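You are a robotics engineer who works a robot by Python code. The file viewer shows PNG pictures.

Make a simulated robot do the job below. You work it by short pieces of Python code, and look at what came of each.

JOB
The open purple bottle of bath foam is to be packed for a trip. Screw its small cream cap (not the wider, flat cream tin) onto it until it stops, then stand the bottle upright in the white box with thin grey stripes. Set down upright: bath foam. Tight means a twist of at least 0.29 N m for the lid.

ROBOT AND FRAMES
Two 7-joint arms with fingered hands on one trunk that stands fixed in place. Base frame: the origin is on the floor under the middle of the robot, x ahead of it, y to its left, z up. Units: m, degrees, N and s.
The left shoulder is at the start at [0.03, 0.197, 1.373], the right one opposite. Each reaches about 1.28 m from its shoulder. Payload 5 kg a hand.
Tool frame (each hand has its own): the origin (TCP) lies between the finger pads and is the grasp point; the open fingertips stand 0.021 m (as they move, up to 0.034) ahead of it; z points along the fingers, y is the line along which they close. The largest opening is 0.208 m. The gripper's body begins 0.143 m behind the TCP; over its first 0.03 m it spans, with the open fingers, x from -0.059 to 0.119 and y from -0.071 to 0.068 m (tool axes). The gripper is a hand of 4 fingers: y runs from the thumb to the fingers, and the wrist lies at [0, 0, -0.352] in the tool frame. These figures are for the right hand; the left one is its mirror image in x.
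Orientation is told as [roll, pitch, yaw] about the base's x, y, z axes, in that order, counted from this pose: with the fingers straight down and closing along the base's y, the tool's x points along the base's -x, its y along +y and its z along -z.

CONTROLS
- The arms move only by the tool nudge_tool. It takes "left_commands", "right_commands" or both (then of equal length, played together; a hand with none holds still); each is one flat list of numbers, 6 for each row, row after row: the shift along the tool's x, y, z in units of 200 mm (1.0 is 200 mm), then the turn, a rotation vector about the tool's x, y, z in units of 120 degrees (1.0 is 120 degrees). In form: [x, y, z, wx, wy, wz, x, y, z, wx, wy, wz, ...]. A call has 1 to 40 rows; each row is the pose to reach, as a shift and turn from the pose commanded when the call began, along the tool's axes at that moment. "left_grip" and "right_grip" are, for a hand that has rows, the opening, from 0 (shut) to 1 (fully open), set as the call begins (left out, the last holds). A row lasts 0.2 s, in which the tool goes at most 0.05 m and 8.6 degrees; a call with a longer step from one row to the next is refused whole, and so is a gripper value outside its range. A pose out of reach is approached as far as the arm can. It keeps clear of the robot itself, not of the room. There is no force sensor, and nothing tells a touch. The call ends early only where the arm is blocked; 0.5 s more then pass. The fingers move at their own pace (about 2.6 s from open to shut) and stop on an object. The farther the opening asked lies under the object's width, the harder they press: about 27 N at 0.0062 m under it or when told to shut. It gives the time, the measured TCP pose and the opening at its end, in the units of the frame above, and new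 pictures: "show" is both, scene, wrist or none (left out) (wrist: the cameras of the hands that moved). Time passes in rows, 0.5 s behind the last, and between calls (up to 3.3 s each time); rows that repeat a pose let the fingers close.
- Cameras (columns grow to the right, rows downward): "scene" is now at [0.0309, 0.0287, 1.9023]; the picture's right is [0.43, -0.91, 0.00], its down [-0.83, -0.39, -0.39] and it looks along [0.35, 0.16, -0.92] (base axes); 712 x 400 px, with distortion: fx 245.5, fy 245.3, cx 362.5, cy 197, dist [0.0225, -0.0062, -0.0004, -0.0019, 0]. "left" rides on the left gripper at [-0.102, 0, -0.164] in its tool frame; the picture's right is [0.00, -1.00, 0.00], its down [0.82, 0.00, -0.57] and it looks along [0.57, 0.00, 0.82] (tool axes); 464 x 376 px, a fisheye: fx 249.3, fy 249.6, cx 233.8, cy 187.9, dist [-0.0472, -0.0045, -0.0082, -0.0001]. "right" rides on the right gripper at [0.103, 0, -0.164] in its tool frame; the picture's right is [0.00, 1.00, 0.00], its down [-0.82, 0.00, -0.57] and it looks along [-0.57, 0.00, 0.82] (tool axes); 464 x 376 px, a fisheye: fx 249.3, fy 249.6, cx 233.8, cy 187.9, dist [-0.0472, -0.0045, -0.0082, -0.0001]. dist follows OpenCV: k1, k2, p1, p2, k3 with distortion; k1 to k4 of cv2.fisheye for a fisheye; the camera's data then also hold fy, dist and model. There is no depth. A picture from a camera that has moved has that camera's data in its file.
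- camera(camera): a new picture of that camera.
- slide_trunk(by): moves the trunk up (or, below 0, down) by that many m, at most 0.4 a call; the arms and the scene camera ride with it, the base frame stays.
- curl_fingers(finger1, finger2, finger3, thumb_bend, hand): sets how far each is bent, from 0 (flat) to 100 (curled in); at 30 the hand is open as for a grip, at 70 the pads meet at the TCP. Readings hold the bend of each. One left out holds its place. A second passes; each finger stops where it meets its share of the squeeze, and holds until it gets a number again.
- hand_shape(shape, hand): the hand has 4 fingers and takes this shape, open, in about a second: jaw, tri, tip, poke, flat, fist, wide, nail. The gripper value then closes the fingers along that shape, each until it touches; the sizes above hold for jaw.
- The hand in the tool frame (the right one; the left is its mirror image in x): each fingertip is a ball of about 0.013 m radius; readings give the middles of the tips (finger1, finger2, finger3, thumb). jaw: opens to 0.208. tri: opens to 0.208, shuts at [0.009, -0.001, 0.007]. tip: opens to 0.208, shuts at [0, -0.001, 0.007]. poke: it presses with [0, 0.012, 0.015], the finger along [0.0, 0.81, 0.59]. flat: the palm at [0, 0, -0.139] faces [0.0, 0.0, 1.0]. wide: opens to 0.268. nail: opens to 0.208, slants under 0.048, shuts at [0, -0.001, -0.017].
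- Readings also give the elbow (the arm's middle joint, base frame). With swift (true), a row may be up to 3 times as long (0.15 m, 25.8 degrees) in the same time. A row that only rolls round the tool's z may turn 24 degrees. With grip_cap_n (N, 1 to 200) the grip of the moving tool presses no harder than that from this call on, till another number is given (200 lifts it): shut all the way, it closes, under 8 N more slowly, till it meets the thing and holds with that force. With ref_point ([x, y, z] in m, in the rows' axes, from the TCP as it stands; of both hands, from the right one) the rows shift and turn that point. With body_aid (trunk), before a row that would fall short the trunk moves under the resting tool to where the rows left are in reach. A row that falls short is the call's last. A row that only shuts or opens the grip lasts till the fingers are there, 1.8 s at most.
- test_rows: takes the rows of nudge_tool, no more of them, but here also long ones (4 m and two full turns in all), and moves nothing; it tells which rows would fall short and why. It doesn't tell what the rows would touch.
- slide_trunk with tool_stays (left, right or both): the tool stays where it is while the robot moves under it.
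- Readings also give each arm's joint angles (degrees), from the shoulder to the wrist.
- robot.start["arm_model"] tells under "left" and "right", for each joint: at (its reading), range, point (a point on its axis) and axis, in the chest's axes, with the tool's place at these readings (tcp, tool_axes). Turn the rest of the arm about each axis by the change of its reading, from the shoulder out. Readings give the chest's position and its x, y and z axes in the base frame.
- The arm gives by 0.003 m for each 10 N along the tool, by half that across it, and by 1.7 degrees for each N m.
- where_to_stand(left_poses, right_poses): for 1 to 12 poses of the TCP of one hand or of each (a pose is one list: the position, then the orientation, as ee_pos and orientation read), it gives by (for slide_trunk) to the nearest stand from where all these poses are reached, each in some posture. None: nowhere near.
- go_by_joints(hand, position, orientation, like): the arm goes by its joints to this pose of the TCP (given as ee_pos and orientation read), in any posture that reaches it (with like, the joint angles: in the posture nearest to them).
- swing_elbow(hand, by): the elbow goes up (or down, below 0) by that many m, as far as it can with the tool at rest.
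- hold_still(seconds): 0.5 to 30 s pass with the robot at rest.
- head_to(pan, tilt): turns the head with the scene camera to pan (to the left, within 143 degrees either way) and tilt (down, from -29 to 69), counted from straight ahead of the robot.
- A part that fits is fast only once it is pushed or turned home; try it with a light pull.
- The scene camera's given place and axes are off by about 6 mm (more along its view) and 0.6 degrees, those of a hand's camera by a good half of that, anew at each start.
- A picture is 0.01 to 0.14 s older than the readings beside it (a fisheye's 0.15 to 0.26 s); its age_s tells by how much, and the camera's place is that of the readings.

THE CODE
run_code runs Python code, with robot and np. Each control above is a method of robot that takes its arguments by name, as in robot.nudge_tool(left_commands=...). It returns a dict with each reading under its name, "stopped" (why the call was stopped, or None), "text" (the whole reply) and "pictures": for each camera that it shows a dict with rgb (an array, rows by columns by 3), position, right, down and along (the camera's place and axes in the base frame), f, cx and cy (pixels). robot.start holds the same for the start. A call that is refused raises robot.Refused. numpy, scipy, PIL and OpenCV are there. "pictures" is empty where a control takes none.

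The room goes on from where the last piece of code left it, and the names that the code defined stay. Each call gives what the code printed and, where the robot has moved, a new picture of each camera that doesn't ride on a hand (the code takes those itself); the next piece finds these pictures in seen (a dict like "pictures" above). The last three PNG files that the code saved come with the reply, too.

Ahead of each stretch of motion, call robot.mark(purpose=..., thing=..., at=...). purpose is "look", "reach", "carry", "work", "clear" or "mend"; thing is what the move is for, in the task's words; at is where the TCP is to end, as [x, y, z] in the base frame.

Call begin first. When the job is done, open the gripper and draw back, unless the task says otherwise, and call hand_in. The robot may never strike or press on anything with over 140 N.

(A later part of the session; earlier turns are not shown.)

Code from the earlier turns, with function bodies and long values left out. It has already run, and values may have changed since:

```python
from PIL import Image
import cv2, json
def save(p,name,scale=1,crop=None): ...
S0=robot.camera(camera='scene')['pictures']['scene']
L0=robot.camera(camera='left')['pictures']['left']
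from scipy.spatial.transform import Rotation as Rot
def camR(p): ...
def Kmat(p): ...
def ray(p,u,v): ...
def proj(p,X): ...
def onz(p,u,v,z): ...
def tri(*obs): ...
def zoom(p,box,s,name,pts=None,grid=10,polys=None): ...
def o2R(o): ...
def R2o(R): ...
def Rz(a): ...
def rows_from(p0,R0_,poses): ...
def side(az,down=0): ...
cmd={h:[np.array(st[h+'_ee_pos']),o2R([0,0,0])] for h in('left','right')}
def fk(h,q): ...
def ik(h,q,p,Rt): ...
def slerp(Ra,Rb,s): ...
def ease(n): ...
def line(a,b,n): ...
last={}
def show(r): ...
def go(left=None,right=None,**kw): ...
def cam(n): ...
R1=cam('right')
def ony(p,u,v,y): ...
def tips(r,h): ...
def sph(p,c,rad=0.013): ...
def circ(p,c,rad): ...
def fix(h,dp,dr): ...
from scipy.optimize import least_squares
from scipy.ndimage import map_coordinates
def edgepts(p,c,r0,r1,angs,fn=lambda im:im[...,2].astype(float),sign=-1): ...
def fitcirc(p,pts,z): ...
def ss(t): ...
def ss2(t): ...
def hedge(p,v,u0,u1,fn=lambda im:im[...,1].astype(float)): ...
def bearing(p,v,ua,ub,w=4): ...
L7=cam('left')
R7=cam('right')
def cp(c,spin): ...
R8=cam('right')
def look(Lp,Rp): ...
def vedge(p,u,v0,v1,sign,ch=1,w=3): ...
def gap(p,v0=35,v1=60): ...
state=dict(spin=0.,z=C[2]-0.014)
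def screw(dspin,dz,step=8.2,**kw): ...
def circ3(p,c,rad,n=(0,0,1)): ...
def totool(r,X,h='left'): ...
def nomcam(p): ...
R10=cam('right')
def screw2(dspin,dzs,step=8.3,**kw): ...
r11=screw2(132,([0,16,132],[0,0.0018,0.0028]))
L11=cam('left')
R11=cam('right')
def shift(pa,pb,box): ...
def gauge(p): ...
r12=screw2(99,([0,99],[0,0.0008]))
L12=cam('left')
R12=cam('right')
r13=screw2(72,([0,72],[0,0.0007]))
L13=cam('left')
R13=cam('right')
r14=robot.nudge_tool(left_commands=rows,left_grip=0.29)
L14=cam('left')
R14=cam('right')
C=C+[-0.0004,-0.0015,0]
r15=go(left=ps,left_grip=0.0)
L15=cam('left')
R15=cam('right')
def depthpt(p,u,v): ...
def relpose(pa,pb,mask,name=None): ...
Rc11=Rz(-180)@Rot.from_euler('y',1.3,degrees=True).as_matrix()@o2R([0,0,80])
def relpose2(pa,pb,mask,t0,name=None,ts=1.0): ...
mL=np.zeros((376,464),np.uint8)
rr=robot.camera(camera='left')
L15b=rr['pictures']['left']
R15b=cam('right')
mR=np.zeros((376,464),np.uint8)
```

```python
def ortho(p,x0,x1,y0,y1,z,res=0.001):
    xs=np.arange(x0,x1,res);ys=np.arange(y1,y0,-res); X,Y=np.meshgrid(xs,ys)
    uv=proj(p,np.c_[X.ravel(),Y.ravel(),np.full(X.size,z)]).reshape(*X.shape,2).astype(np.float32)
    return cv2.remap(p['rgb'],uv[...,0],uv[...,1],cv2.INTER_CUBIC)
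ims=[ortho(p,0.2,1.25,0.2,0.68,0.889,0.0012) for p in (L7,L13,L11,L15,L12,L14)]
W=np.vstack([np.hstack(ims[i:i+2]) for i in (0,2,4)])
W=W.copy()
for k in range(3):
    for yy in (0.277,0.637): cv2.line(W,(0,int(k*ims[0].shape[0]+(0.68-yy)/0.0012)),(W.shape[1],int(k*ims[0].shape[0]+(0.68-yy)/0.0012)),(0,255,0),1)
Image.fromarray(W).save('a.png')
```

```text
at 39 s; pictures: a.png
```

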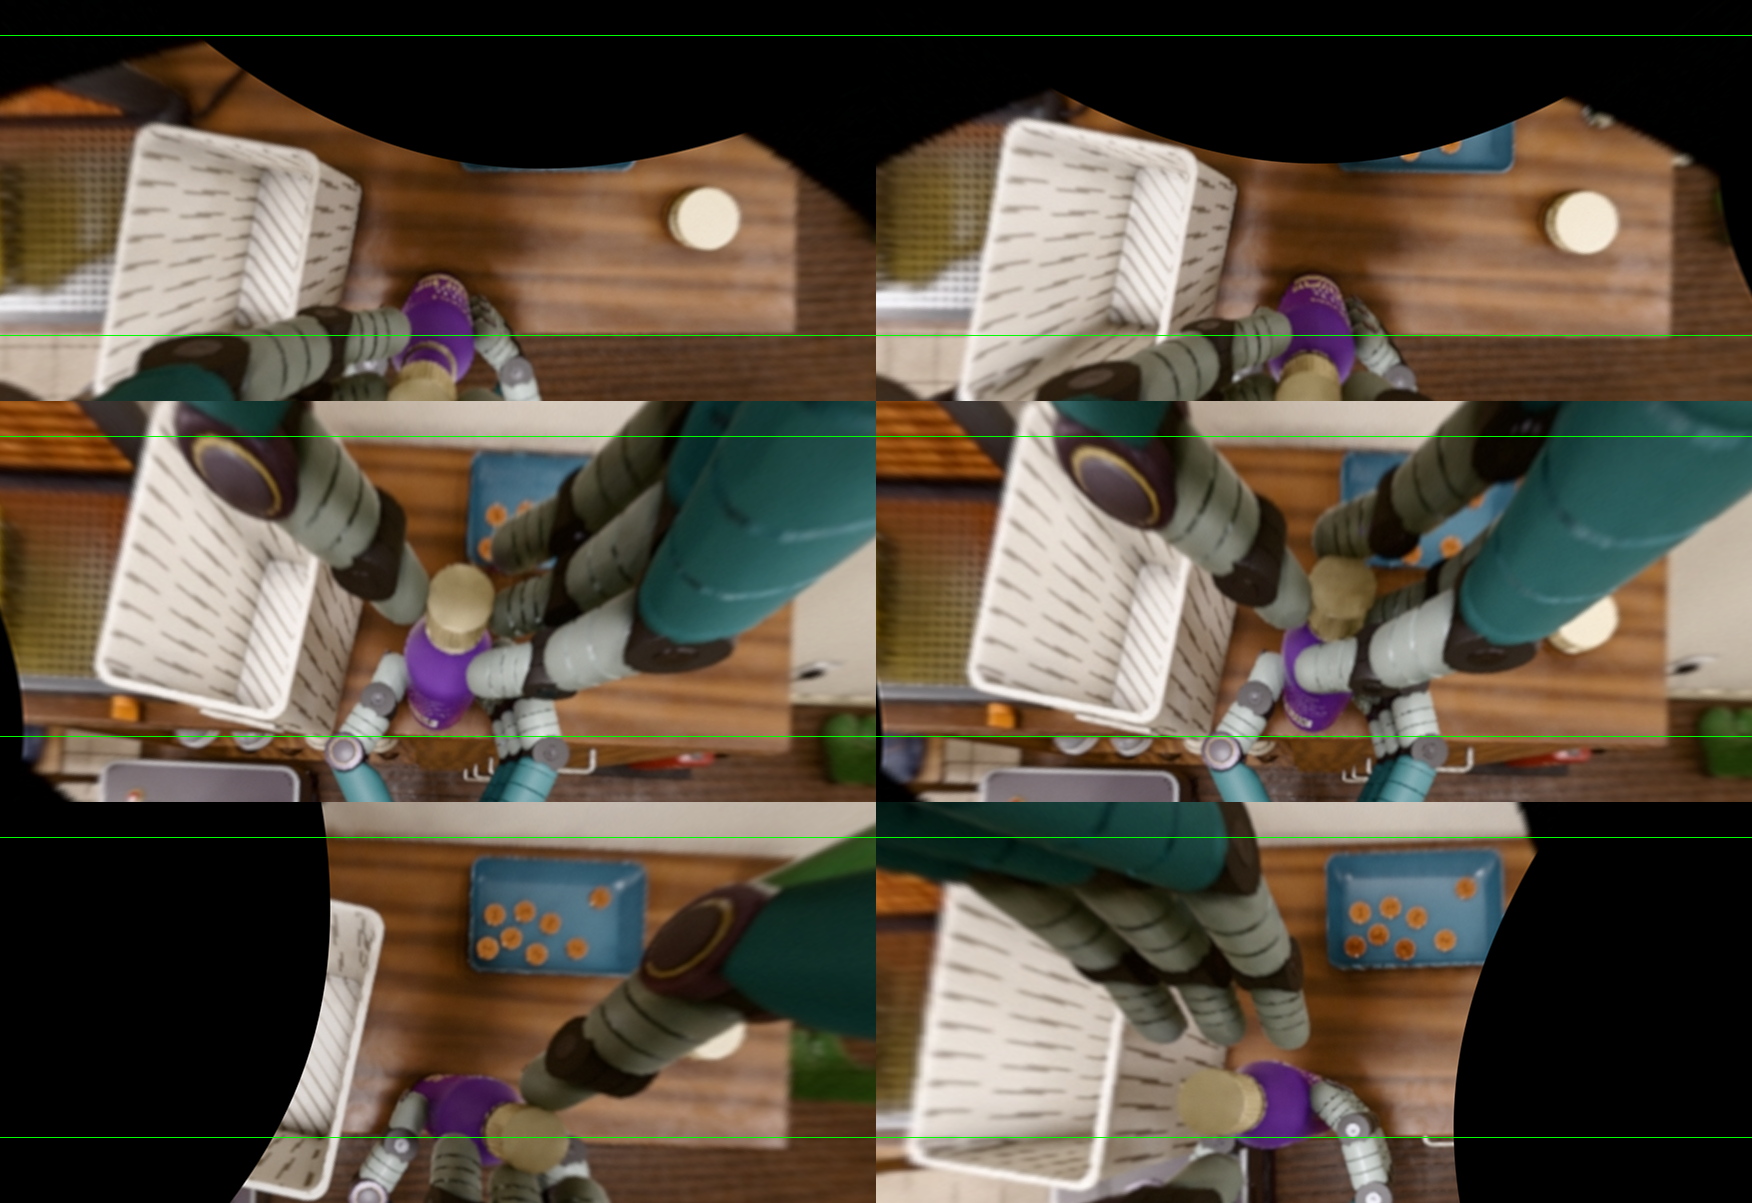

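```python
robot.mark(purpose='work',thing='small cream cap: centre it and twist until it stops',at=[0.721,0.311,1.090])
CT=np.array([0.009,0.0055,0.0225])
cn=cmd['left'][0]+cmd['left'][1]@CT; print(cn,C)
Cn=np.array([C[0]+0.0005,C[1]+0.0005,state['z']])
ps=[cp(cn+(Cn-cn)*s,state['spin']+a) for s,a in((0.35,0),(0.75,2),(1,7),(1,14),(1,21))]
r16=go(left=ps); state['spin']+=21; C=Cn
def rinfo(r): print('right',r['right_ee_pos'],np.round(Rot.from_matrix(o2R(r['right_orientation'])@cmd['right'][1].T).as_rotvec(degrees=True),2),r['right_opening'],r['right_fingertips'])
rinfo(r16)
L16=cam('left');R16=cam('right'); look(L16,R16); print(gauge(R16),relpose2(R14,R16,mR,np.zeros(3),ts=3)); save(R16,'r.png',2)
```

```text
[0.7345 0.3252 1.0683] [0.727  0.3174 1.0925]
left pos [0.7175, 0.3136, 1.089] err mm [-0.6  0.6 -1.8] rot err [ 0.   -0.58  0.9 ] ori [0.5, 0.3, -120.1] open 0.0122 
   q [17.8, 37.1, 15.4, 94.0, -37.5, 53.4, -12.2] elbow [0.3387, 0.4008, 1.6776] 
   bend [74.0, 62.0, 76.0, 66.0] [[-0.0368, -0.0028, 0.0037], [-0.0005, 0.0332, 0.0098], [0.0373, -0.0086, 0.0012], [0.0002, -0.0212, 0.0038]]
stopped None t 40.2
right [0.7275, 0.3144, 0.9758] [ 0.28  0.53 -0.8 ] 0.0601 [[0.0373, 0.0426, 0.0067], [-0.0001, 0.0415, 0.0076], [-0.0365, 0.0413, 0.0079], [-0.0003, -0.0467, 0.0062]]
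{'socket': (-4.31, 1.73, 0.91), 'spray': (-3.06, -2.36, 1.0), 'barcode': (-6.13, -2.43, 0.91)} (array([-0.04,  0.4 , -0.78, -0.41, -0.17,  0.84]), 89, 102)
at 40 s; pictures: scene, b.png, a.png, r.png
```

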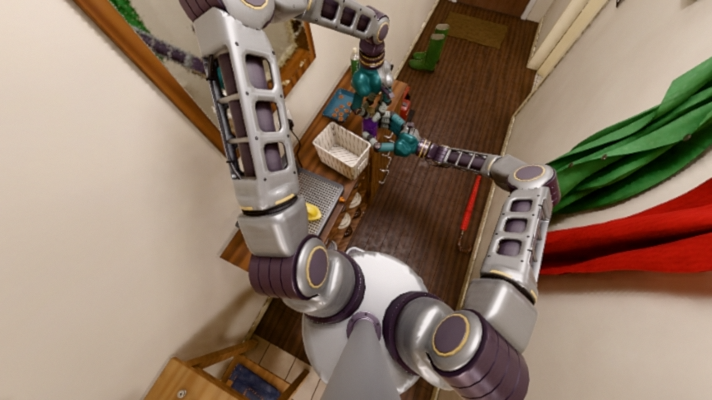

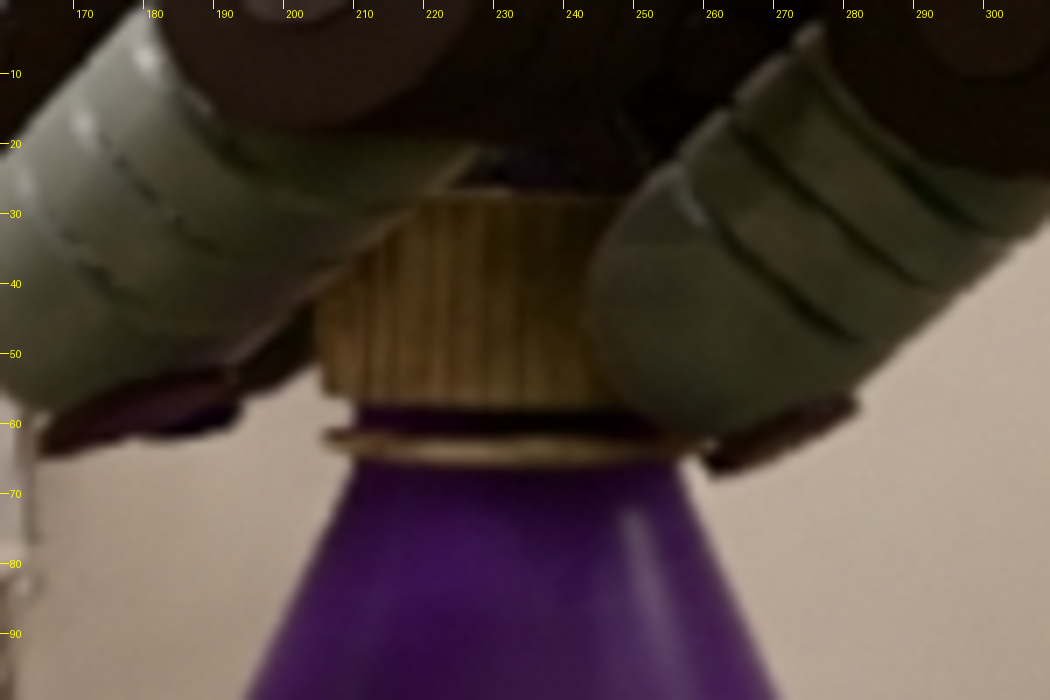

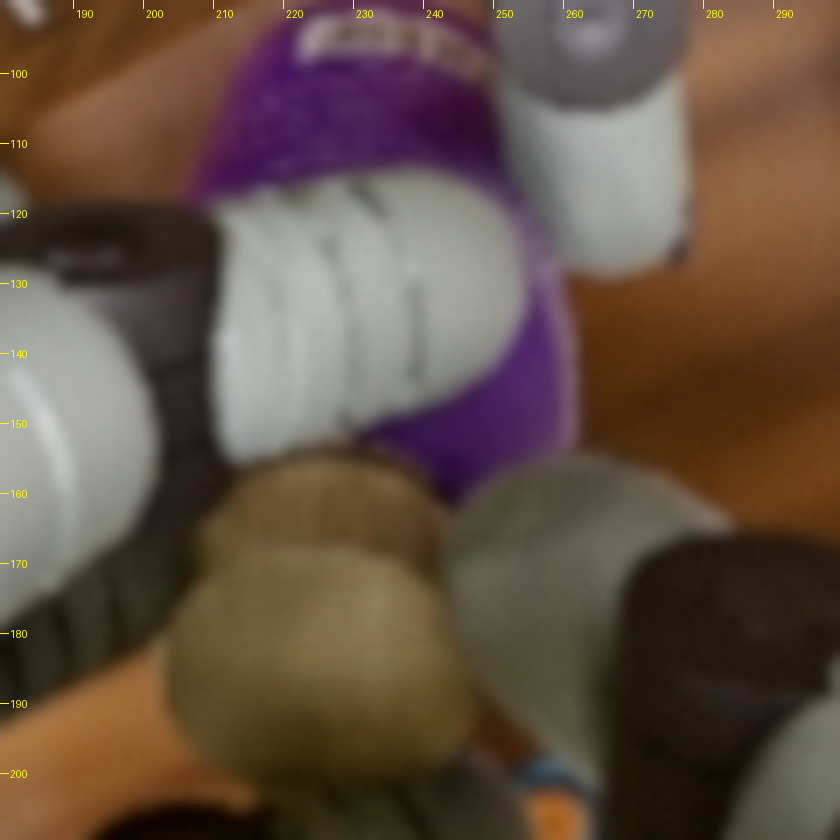

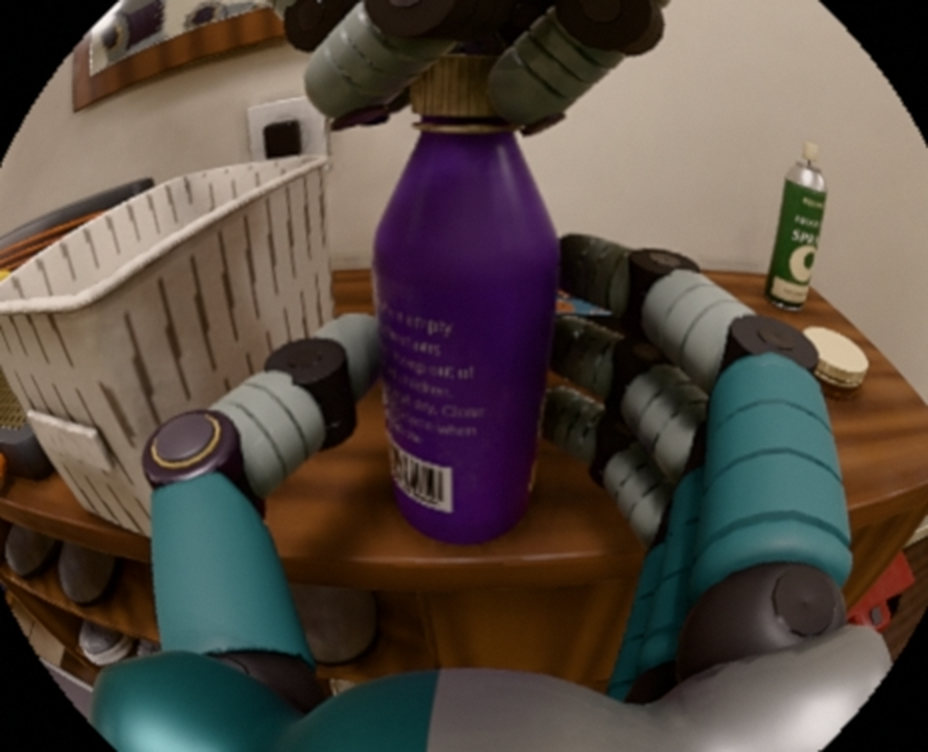

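```python
def ortho2(p,z,x0=0.43,x1=0.68,y0=0.22,y1=0.53,res=0.0007):
    im=ortho(p,x0,x1,y0,y1,z,res).copy()
    for x in np.arange(0.45,x1,0.05): cv2.line(im,(int((x-x0)/res),0),(int((x-x0)/res),im.shape[0]),(0,255,0),1); cv2.putText(im,'%.2f'%x,(int((x-x0)/res)+2,12),0,0.4,(255,0,0))
    for y in np.arange(0.25,y1,0.05): cv2.line(im,(0,int((y1-y)/res)),(im.shape[1],int((y1-y)/res)),(0,255,0),1); cv2.putText(im,'%.2f'%y,(2,int((y1-y)/res)-2),0,0.4,(255,0,0))
    return im
W=np.vstack([np.hstack([ortho2(p,z) for p in (L0,L7,L15,R1,S0)]) for z in (1.032,0.892)])
Image.fromarray(W).save('a.png')
```

```text
at 40 s; pictures: a.png
```

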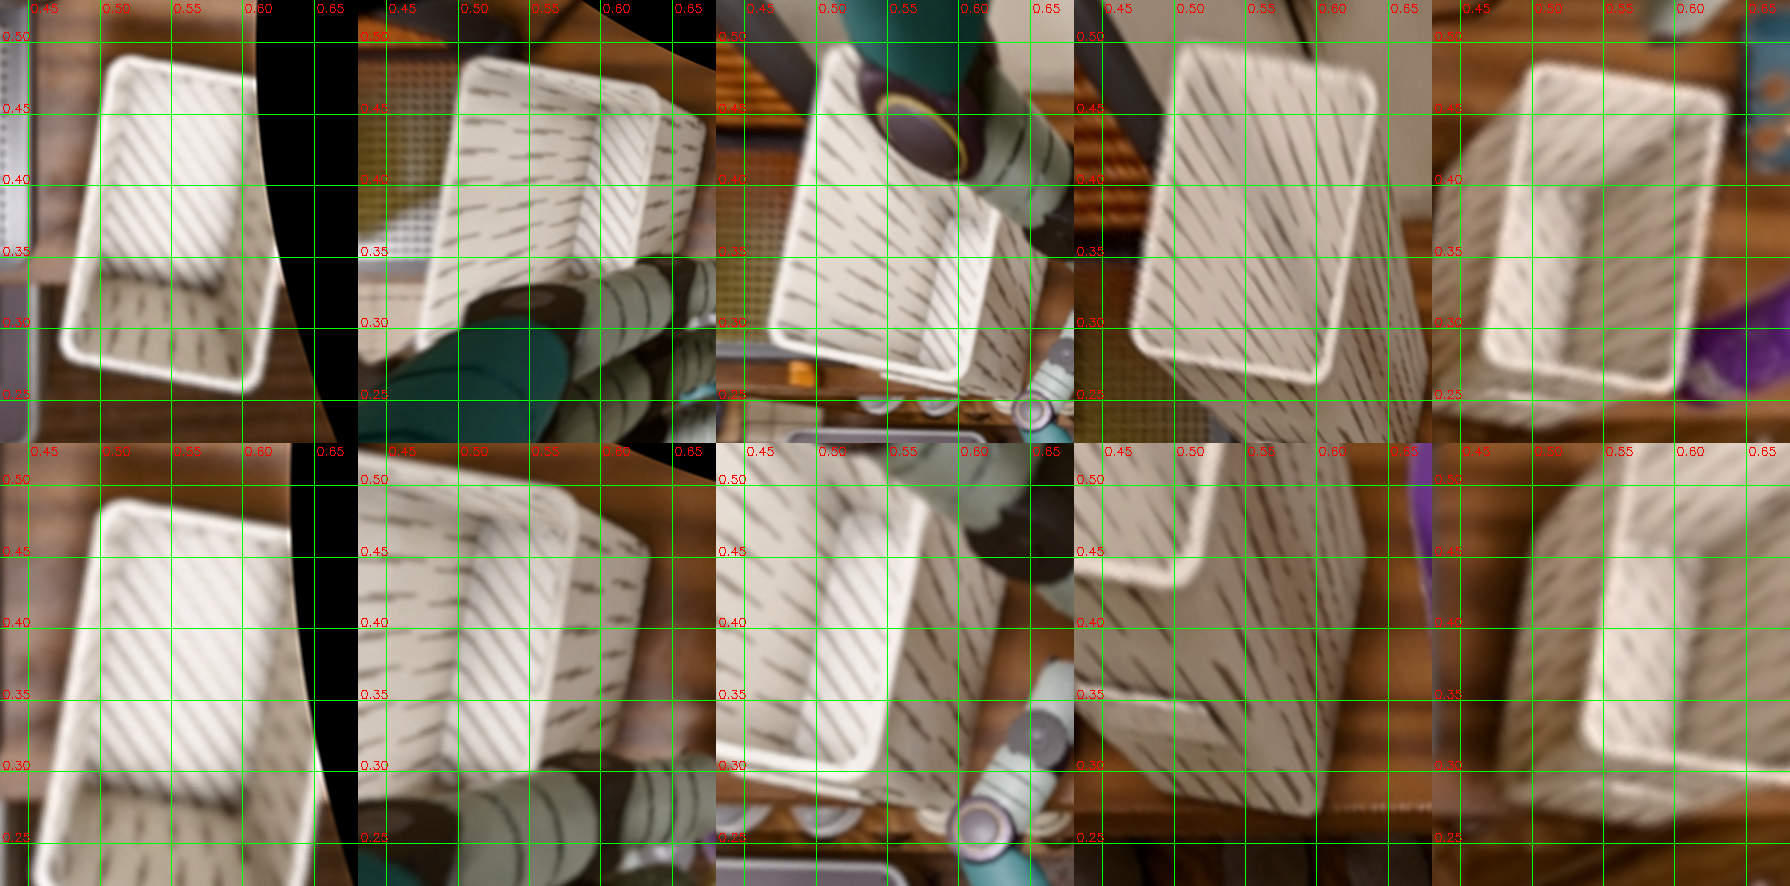

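```python
robot.mark(purpose='reach',thing='capped purple bottle, by its cap',at=[0.7277,0.3185,1.088])
p0=[cmd['left'][0].copy(),cmd['left'][1].copy()]
p1=[np.array([0.7277,0.3185,1.088]),o2R([0,0,-112])]
r17=go(left=[p0]+line(p0,p1,3)+[p1],left_grip=0.28); rinfo(r17)
L17=cam('left');R17=cam('right'); look(L17,R17); print(gauge(R17),relpose2(R14,R17,mR,np.zeros(3),ts=3)); save(R17,'r.png',2)
```

```text
left pos [0.7278, 0.3191, 1.0863] err mm [ 0.1  0.6 -1.7] rot err [ 0.19 -0.07  0.3 ] ori [0.0, 0.2, -111.7] open 0.06 
   q [16.5, 38.2, 13.4, 91.7, -36.0, 54.1, -5.5] elbow [0.3477, 0.3979, 1.6725] 
   bend [59.0, 59.0, 59.0, 58.0] [[-0.0368, 0.0413, 0.0083], [0.0, 0.0416, 0.0078], [0.0362, 0.0419, 0.008], [-0.0004, -0.0453, 0.0054]]
stopped None t 42.7
right [0.7266, 0.3155, 0.975] [ 0.   0.  -0.1] 0.0596 [[0.0377, 0.0419, 0.0083], [0.0003, 0.0411, 0.008], [-0.0365, 0.0413, 0.0079], [-0.0003, -0.0467, 0.0062]]
{'socket': (-1.42, -0.14, 0.82), 'spray': (-0.46, -0.44, 1.0), 'barcode': (-3.93, -2.13, 0.94)} (array([-0.  , -0.02, -0.02, -0.21,  0.33, -0.24]), 102, 109)
at 43 s; pictures: scene, b.png, a.png, r.png
```

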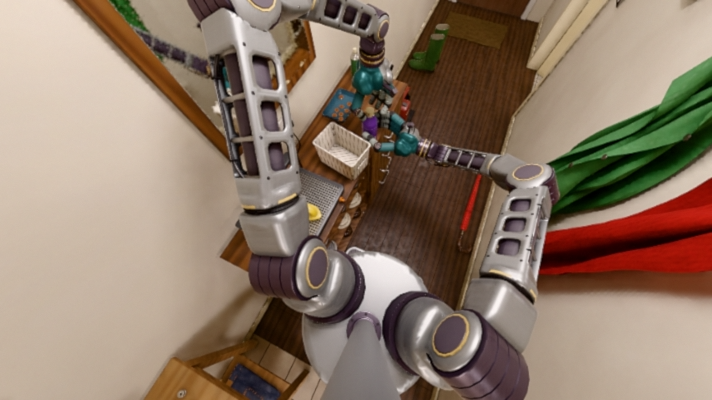

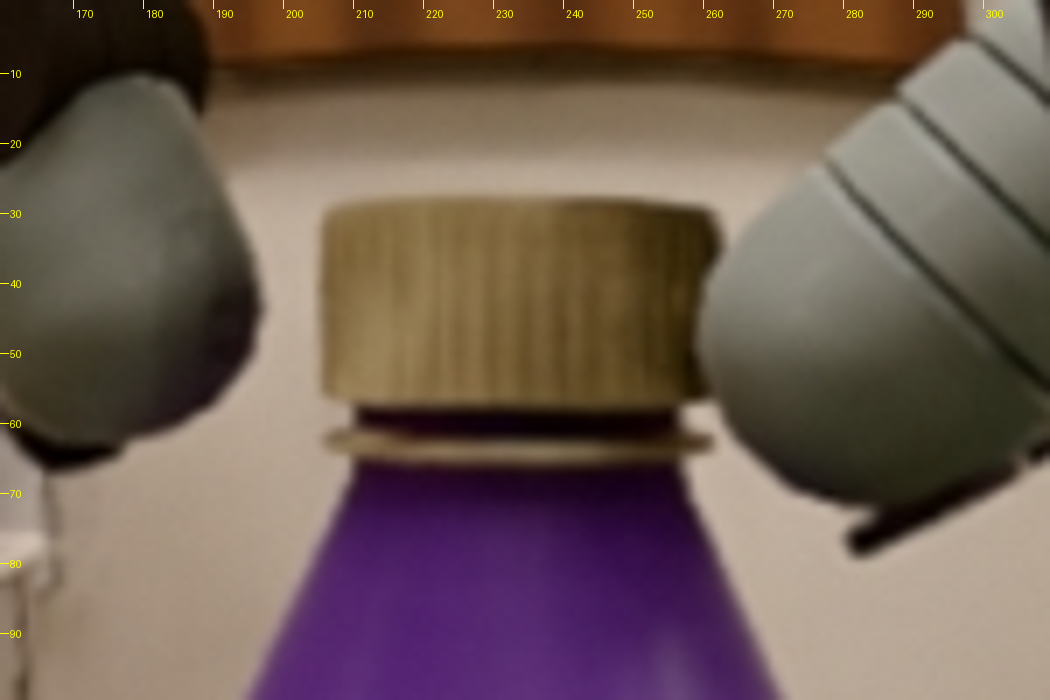

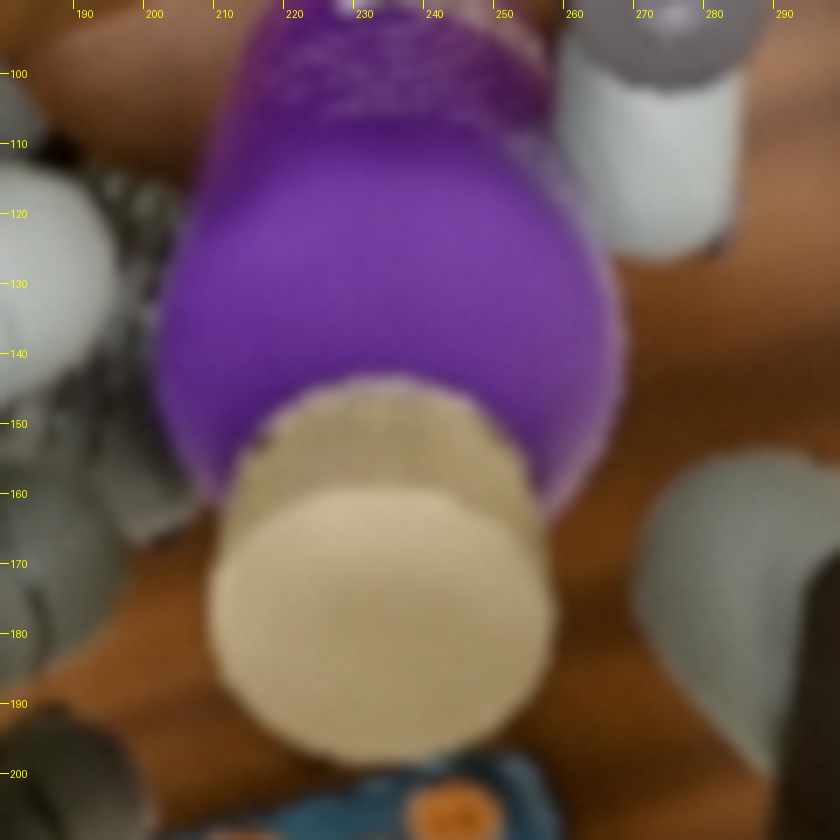

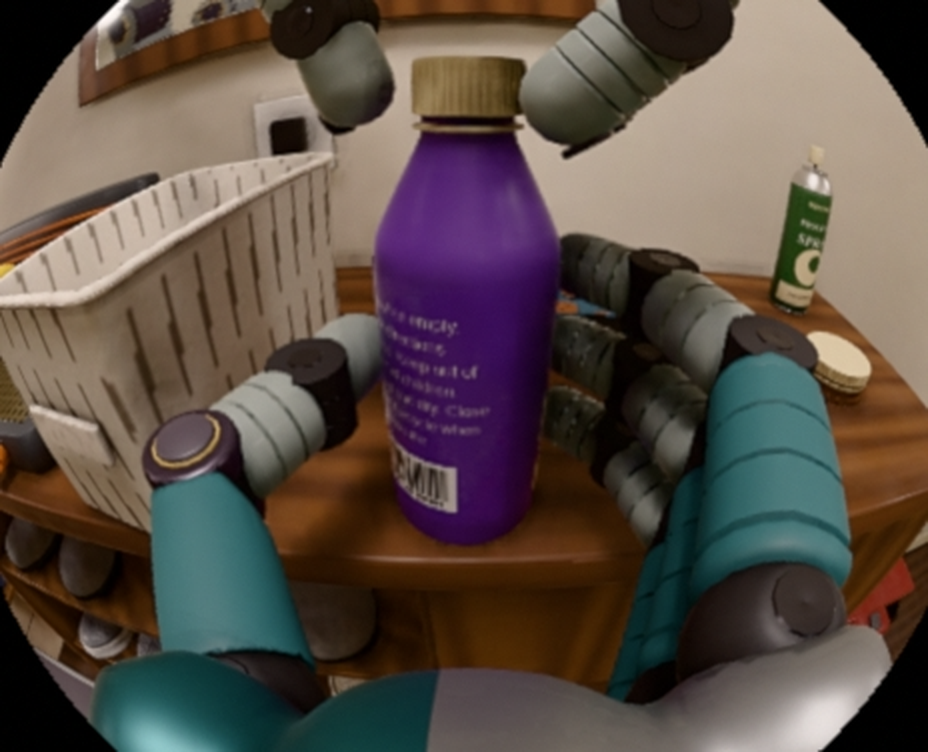

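```python
p2=[np.array([0.7283,0.3202,1.088]),o2R([0,0,-112])]
go(left=[p2])
r18=robot.curl_fingers(finger2=72,thumb_bend=72,hand='left'); last.update(r18)
print(r18['text']); rinfo(r18)
L18=cam('left');R18=cam('right'); look(L18,R18); print(relpose2(R17,R18,mR,np.zeros(3),ts=3))
```

```text
left pos [0.7276, 0.3221, 1.0859] err mm [-0.7  1.9 -2.1] rot err [ 0.09 -0.04  0.2 ] ori [0.0, 0.1, -111.8] open 0.06 
   q [16.7, 38.3, 13.4, 91.4, -35.9, 54.2, -5.9] elbow [0.3497, 0.3984, 1.6701] 
   bend [59.0, 59.0, 59.0, 58.0] [[-0.0368, 0.0413, 0.0083], [0.0, 0.0416, 0.0078], [0.0362, 0.0419, 0.008], [-0.0004, -0.0453, 0.0054]]
stopped None t 43.3
time_s: 44.6
left_ee_pos: [0.7269, 0.3222, 1.0871]
left_orientation: [0.0, 0.2, -111.7]
left_opening: 0.0607
left_shape: fingers
left_bend: [59.0, 61.0, 59.0, 68.0]
left_fingertips: [[-0.0368, 0.0413, 0.0083], [-0.0009, 0.0355, 0.0111], [0.0362, 0.0419, 0.008], [-0.0003, -0.0248, 0.0075]]
left_joint angles: [16.7, 38.1, 13.4, 91.7, -35.9, 54.1, -5.8]
left_elbow: [0.3478, 0.3964, 1.6697]
right_ee_pos: [0.7277, 0.3141, 0.9752]
right_orientation: [-107.4, 89.1, 162.3]
right_opening: 0.0596
right_shape: jaw
right_bend: [58.0, 59.0, 59.0, 58.0]
right_fingertips: [[0.0372, 0.0425, 0.0079], [0.0003, 0.0411, 0.008], [-0.0365, 0.0413, 0.0079], [-0.0002, -0.046, 0.0052]]
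right_joint angles: [14.8, 92.6, 25.8, 68.1, 55.0, 54.9, -58.1]
right_elbow: [0.4972, -0.2776, 1.2815]
trunk travel left (down, up): [-0.225, 0.265]
chest position: [0.0061, 0.0013, 1.3716]
chest axes: [[1.0, 0.0, -0.0046], [0.0, 1.0, -0.0011], [0.0046, 0.0011, 1.0]]
head pan, tilt: [25.2, 67.0]
right [0.7277, 0.3141, 0.9752] [ 0.27  0.86 -0.3 ] 0.0596 [[0.0372, 0.0425, 0.0079], [0.0003, 0.0411, 0.008], [-0.0365, 0.0413, 0.0079], [-0.0002, -0.046, 0.0052]]
(array([ 0.27,  0.53, -0.3 ,  1.65, -0.95, -1.54]), 102, 114)
at 45 s; pictures: scene, b.png, a.png
```

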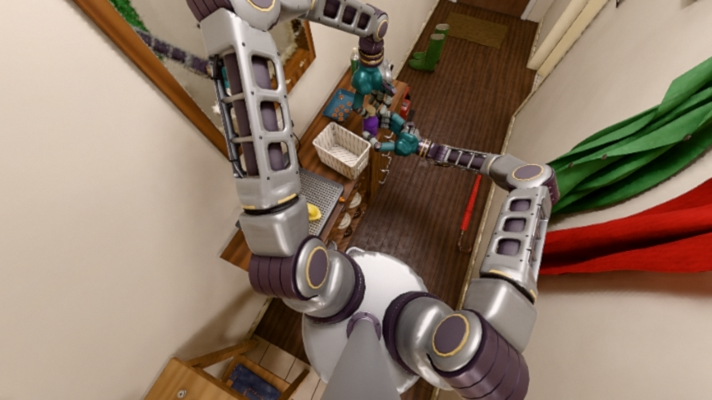

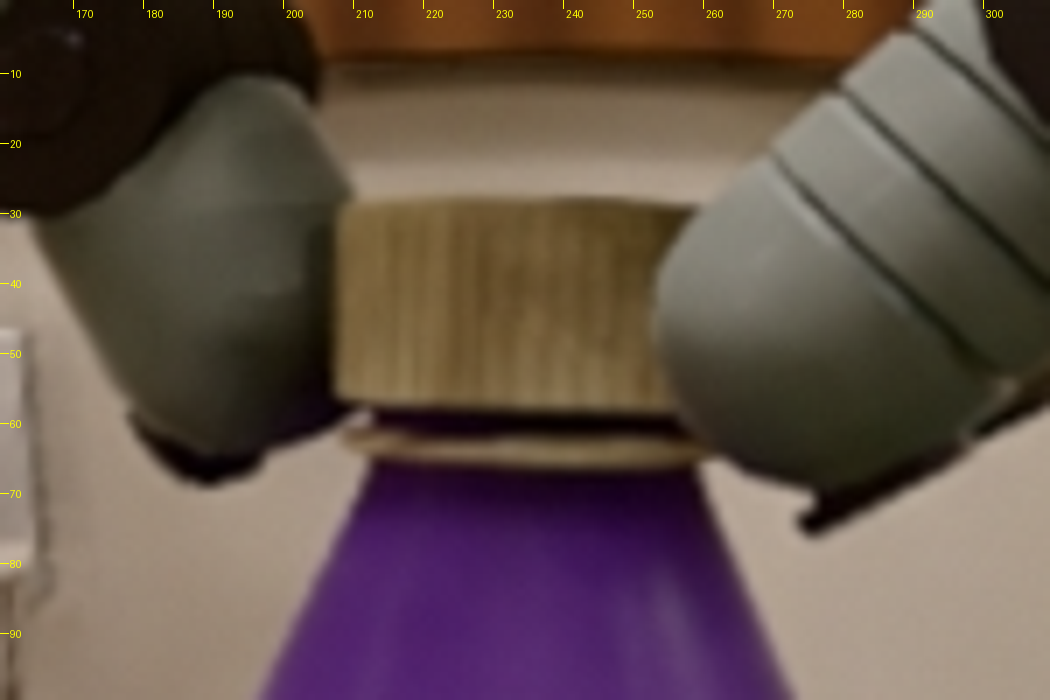

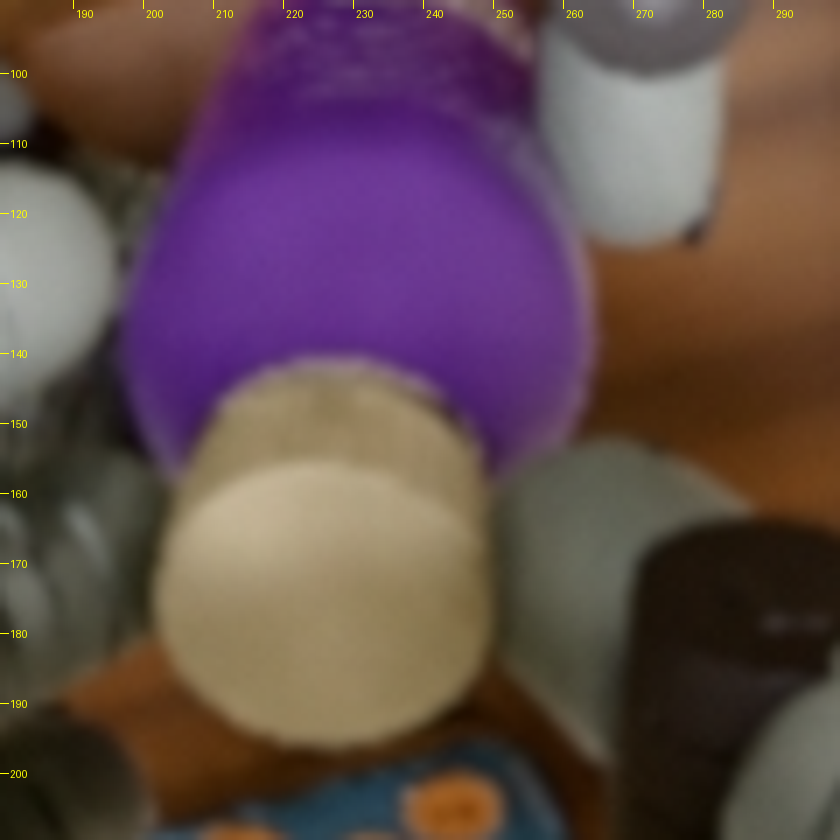

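```python
robot.mark(purpose='work',thing='small cream cap: final firm twist',at=[0.728,0.322,1.088])
CT=np.array([0,0.0062,0.0225])
cn=cmd['left'][0]+cmd['left'][1]@CT; state['spin']=192
print(cn,cp(cn,192)[0],R2o(cp(cn,192)[1]))
r19=go(left=[cp(cn,192+a) for a in (4,10,16,20)]); state['spin']+=20; rinfo(r19)
L19=cam('left');R19=cam('right'); look(L19,R19); print(gauge(R18),gauge(R19),relpose2(R17,R19,mR,np.zeros(3),ts=3)); save(R19,'r.png',2)
```

```text
[0.734  0.3179 1.0655] [0.7283 0.3202 1.088 ] [   0.    0. -112.]
left pos [0.7264, 0.3227, 1.0867] err mm [-3.   0.7 -1.3] rot err [0.14 0.01 0.7 ] ori [-0.1, 0.1, -131.3] open 0.06 
   q [19.4, 38.6, 17.1, 91.4, -38.3, 55.2, -23.9] elbow [0.346, 0.4068, 1.6689] 
   bend [59.0, 61.0, 59.0, 68.0] [[-0.0368, 0.0413, 0.0083], [-0.0009, 0.0355, 0.0111], [0.0362, 0.0419, 0.008], [0.0001, -0.0237, 0.0068]]
stopped None t 45.8
right [0.7273, 0.3142, 0.977] [ 0.23  1.08 -0.8 ] 0.0603 [[0.0372, 0.0425, 0.0079], [0.0003, 0.0411, 0.008], [-0.0365, 0.0413, 0.0079], [-0.0002, -0.046, 0.0052]]
{'socket': (-2.09, 1.15, 0.98), 'spray': (-1.54, -2.23, 1.0), 'barcode': (-4.01, -2.36, 0.95)} {'socket': (-3.97, 2.05, 0.98), 'spray': (-2.8, -3.49, 0.99), 'barcode': (-4.39, -2.37, 0.91)} (array([ 0.23,  0.86, -0.73,  2.27, -0.24, -1.06]), 94, 113)
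at 46 s; pictures: scene, b.png, a.png, r.png
```

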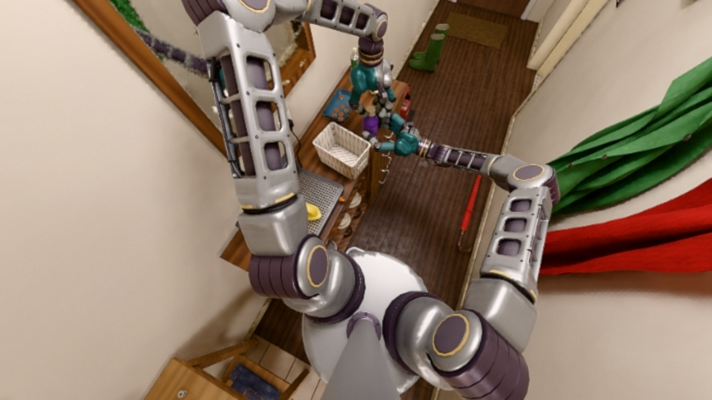

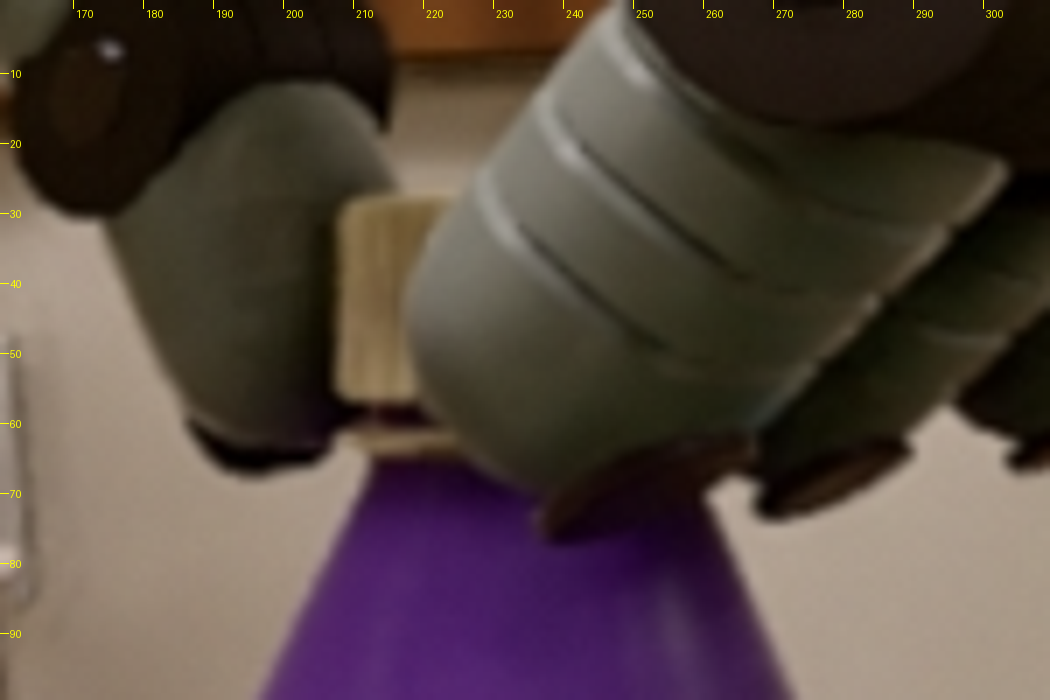

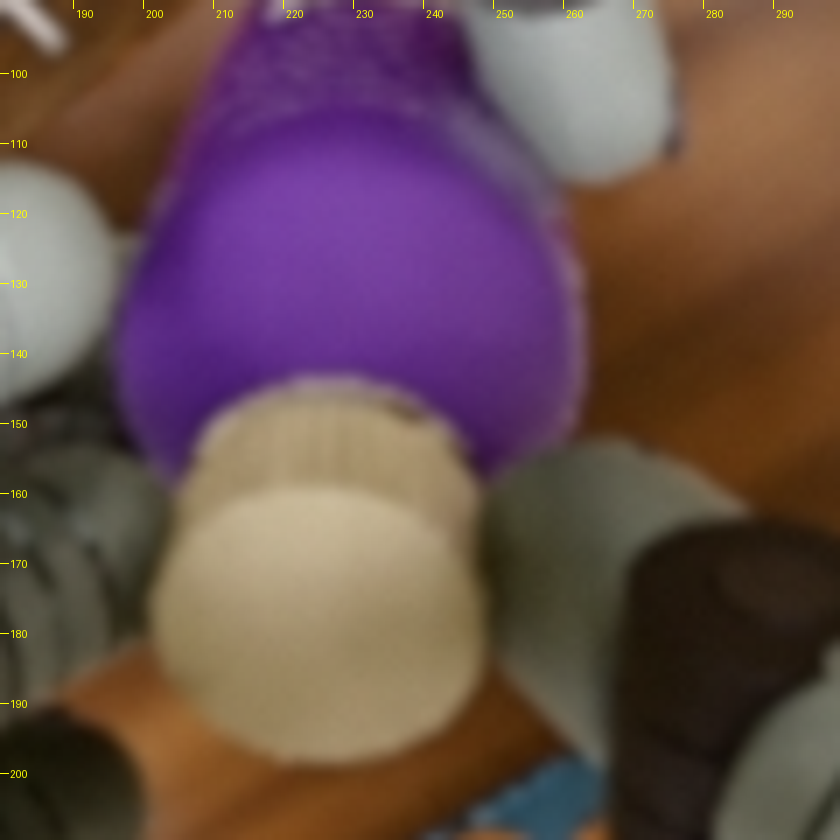

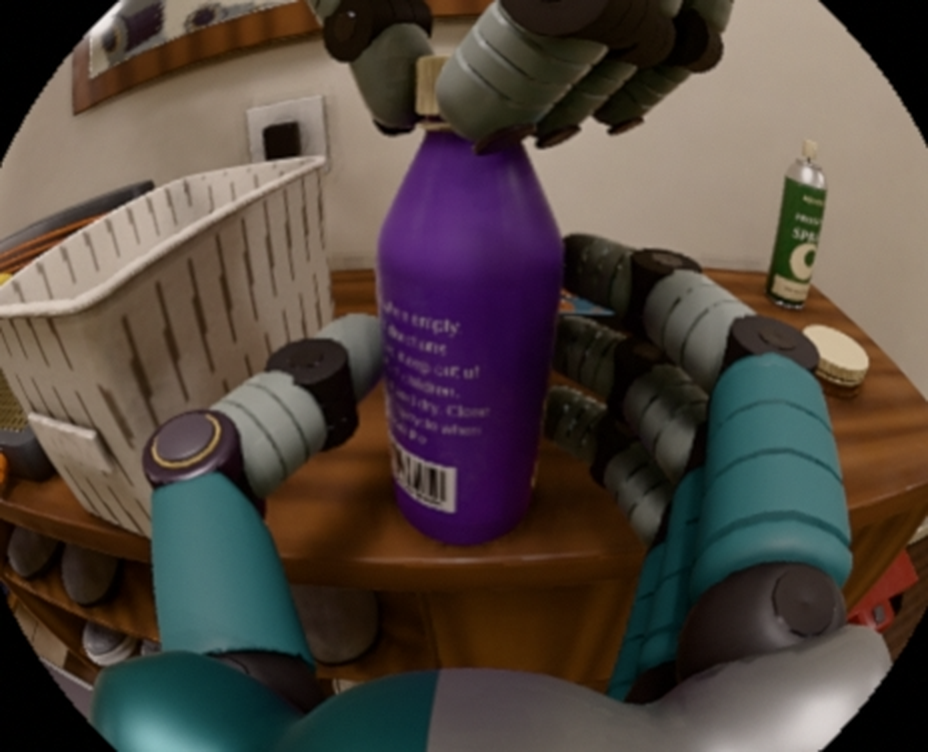

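```python
def prof(p,v0,v1,fn):
    return fn(p['rgb'].astype(float))[v0:v1].mean(0)
def edge1(pr,u0,u1,sign):
    us=np.arange(u0,u1,0.05); y=map_coordinates(cv2.GaussianBlur(pr[None],(0,0),0.6)[0],[us],order=3); return us[np.argmax(sign*np.gradient(y))]
frames=dict(R7=R7,R11=R11,R12=R12,R13=R13,R14=R14,R15=R15,R16=R16,R17=R17,R18=R18,R19=R19)
for k,p in frames.items():
    pur=prof(p,254,262,lambda im:(im[...,2]-im[...,1])/(im.sum(2)+1))
    a=edge1(pur,195,210,1);b=edge1(pur,255,272,-1)
    g=prof(p,240,252,lambda im:im[...,1]); e=edge1(g,224,238,-1)
    print(k,round(a,1),round(b,1),round(e,2),'rel',round(e-(a+b)/2,2))
ims=[np.array(Image.fromarray(p['rgb'][20:72,198:268]).resize((70*6,52*6),Image.BICUBIC)) for p in (R8,R11,R12,R13,R15,R16,R17,R18,R19)]
ims=[np.clip(i*(200/np.percentile(i[80:190,60:360],97)),0,255).astype(np.uint8) for i in ims]
Image.fromarray(np.vstack([np.hstack(ims[i:i+3]) for i in(0,3,6)])).save('a.png')
```

```text
R7 203.7 264.4 231.95 rel -2.08
R11 203.0 263.7 231.65 rel -1.7
R12 202.9 264.1 231.45 rel -2.03
R13 203.3 264.1 230.65 rel -3.03
R14 203.5 263.7 230.7 rel -2.88
R15 199.7 263.4 227.75 rel -3.78
R16 200.6 259.8 225.4 rel -4.75
R17 202.5 262.0 227.8 rel -4.43
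R18 201.3 260.8 227.9 rel -3.13
R19 200.8 261.9 227.25 rel -4.1
at 46 s; pictures: a.png
```

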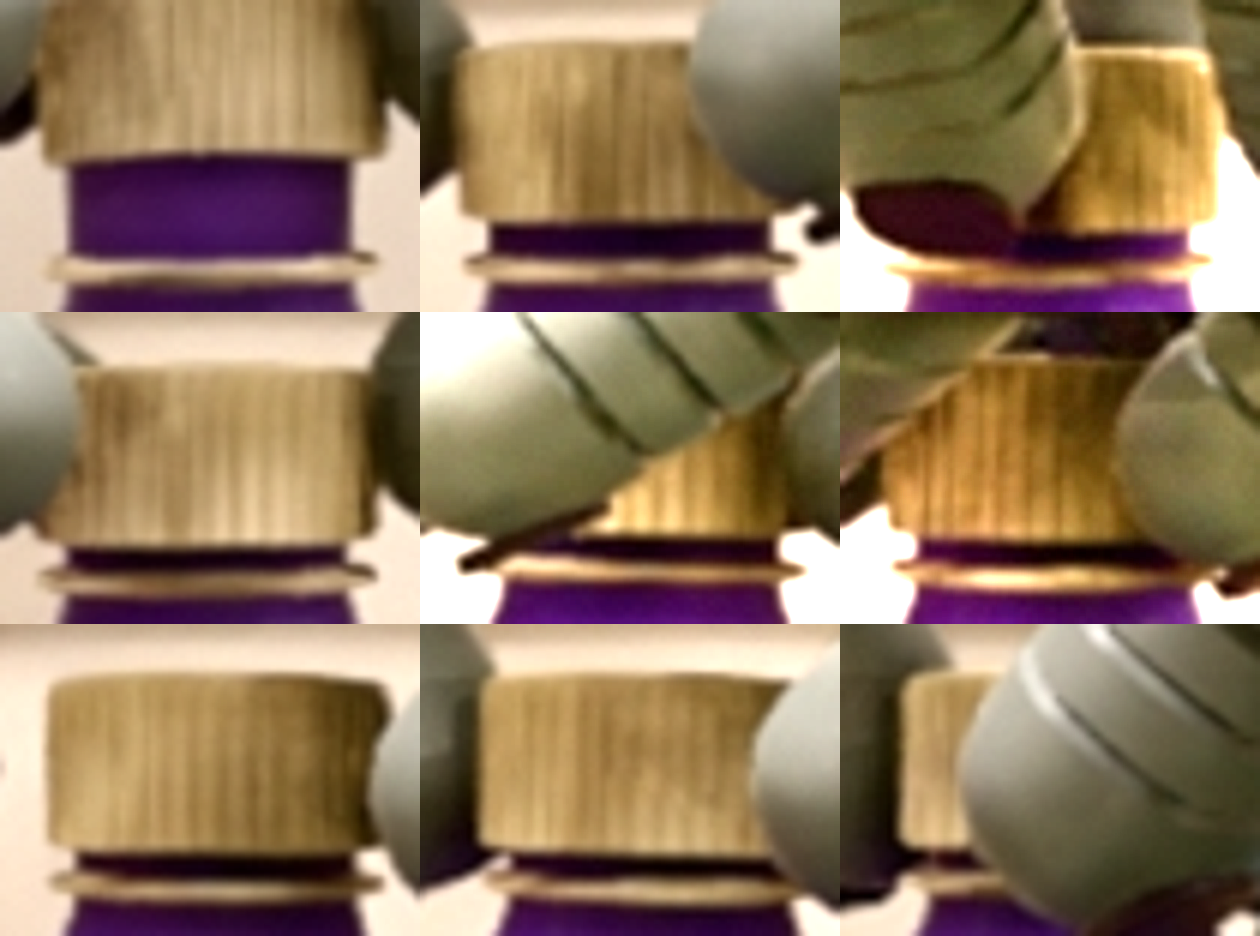

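```python
def colprof(p,u0,u1):
    im=p['rgb'].astype(float)[:,u0:u1].mean(1); return im
def cross(y,v0,v1,lev,sign):
    for v in range(v0,v1):
        if sign*(y[v]-lev)<0<=sign*(y[v+1]-lev): return v+(lev-y[v])/(y[v+1]-y[v])
for k,p,u0,u1 in (('R10',R10,222,236),('R11',R11,226,240),('R12',R12,240,248),('R13',R13,226,240),('R14',R14,246,251),('R15',R15,236,246),('R16',R16,226,240),('R17',R17,226,240),('R18',R18,228,242)):
    g=colprof(p,u0,u1)[:,1]
    vmin=52+int(np.argmin(g[52:63])); hi=g[48:52].mean(); lo=g[vmin]
    vb=cross(g,49,vmin+1,(hi+lo)/2,-1)
    w=np.clip(g[vmin:70]-max(lo,g[68:72].min()),0,None); vr=(w*np.arange(vmin,70)).sum()/w.sum()
    print(k,'cap bottom %.2f ring %.2f gap px %.2f'%(vb,vr,vr-vb),g[53:70].round().astype(int))
```

```text
R10 cap bottom 54.66 ring 65.30 gap px 10.64 [111  86  41   8   3   2   2   3   4  13  41  68  74  66  50  29  14]
R11 cap bottom 56.58 ring 64.81 gap px 8.22 [78 81 80 58 25  3  0  1  2 16 54 91 94 68 36 15 10]
R12 cap bottom 58.63 ring 65.30 gap px 6.67 [51 54 57 62 60 39 12  1  2  5 17 32 42 39 25 14 11]
R13 cap bottom 58.76 ring 65.04 gap px 6.28 [119 121 124 127 128  96  44   6   1  11  39  66  69  59  38  16   9]
R14 cap bottom 59.08 ring 64.52 gap px 5.44 [64 73 83 94 99 76 34  8  7 20 53 82 76 52 24 12 11]
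R15 cap bottom 56.91 ring 63.13 gap px 6.23 [85 88 89 72 35  6  0  2 14 46 66 47 18  6  4  3  4]
R16 cap bottom 58.08 ring 64.10 gap px 6.03 [49 51 55 57 46 23  2  0  4 30 65 81 66 35  8  2  3]
R17 cap bottom 57.70 ring 64.16 gap px 6.46 [ 90  91  93  93  73  34   5   0   1  28  78 108  85  42  11   5   5]
R18 cap bottom 58.16 ring 64.14 gap px 5.99 [100 102 105 107  95  53  12   0   8  43  85 107  94  53  16   4   4]
at 46 s; pictures: none, as the robot has not moved
```

```python
robot.mark(purpose='reach',thing='small cream cap: take it in the fingertip pinch',at=[0.728,0.320,1.088])
r20=robot.hold_still(seconds=0.5); L20=cam('left');R20=cam('right')
print(r20['left_ee_pos'],r20['left_orientation'],r20['left_joint angles'])
r21=robot.hand_shape(shape='tip',hand='left'); last.update(r21); print(r21['text'])
L21=cam('left');R21=cam('right')
mL2=np.zeros((376,464),np.uint8); mL2[5:100,40:430]=255; mL2[100:150,290:455]=255; mL2[100:135,10:60]=255; mL2[215:330,190:290]=255
print('left unloaded->loaded',relpose2(L21,L20,mL2,np.zeros(3),'a.png',ts=3))
print('right',relpose2(R21,R20,mR,np.zeros(3),ts=3),relpose2(R17,R21,mR,np.zeros(3),ts=3))
save(L20,'l.png',2); save(R21,'r.png',2)
```

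```text
[0.7266, 0.3227, 1.0867] [-0.1, 0.1, -131.2] [19.4, 38.6, 17.1, 91.4, -38.3, 55.2, -23.8]
time_s: 47.2
left_ee_pos: [0.7298, 0.3227, 1.0867]
left_orientation: [0.2, 0.1, -131.6]
left_opening: 0.1988
left_shape: tip
left_bend: [6.0, 30.0, 7.0, 32.0]
left_fingertips: [[-0.0369, 0.1546, -0.0117], [-0.0006, 0.115, 0.0089], [0.0363, 0.153, -0.0111], [0.0001, -0.113, 0.009]]
left_joint angles: [19.5, 38.7, 17.3, 91.2, -38.4, 55.1, -24.3]
left_elbow: [0.3484, 0.4071, 1.6659]
right_ee_pos: [0.727, 0.3154, 0.9761]
right_orientation: [-120.3, 89.7, 149.5]
right_opening: 0.0603
right_shape: jaw
right_bend: [59.0, 59.0, 59.0, 58.0]
right_fingertips: [[0.0372, 0.0425, 0.0079], [0.0003, 0.0411, 0.008], [-0.0365, 0.0413, 0.0079], [-0.0005, -0.0454, 0.0056]]
right_joint angles: [14.8, 92.5, 25.8, 68.3, 54.8, 54.7, -58.8]
right_elbow: [0.4961, -0.2721, 1.2819]
trunk travel left (down, up): [-0.225, 0.265]
chest position: [0.0062, 0.0014, 1.3716]
chest axes: [[1.0, 0.0, -0.0047], [0.0, 1.0, -0.0012], [0.0047, 0.0012, 1.0]]
head pan, tilt: [25.2, 67.0]
left unloaded->loaded (array([ 0.22,  0.46,  0.42,  0.05, -1.59, -1.63]), 85, 184)
right (array([ 0.28,  0.86, -0.77,  2.1 , -0.3 , -1.4 ]), 73, 84) (array([-0.12,  0.06, -0.03,  0.1 , -0.06,  0.97]), 104, 107)
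at 47 s; pictures: scene, a.png, l.png, r.png
```

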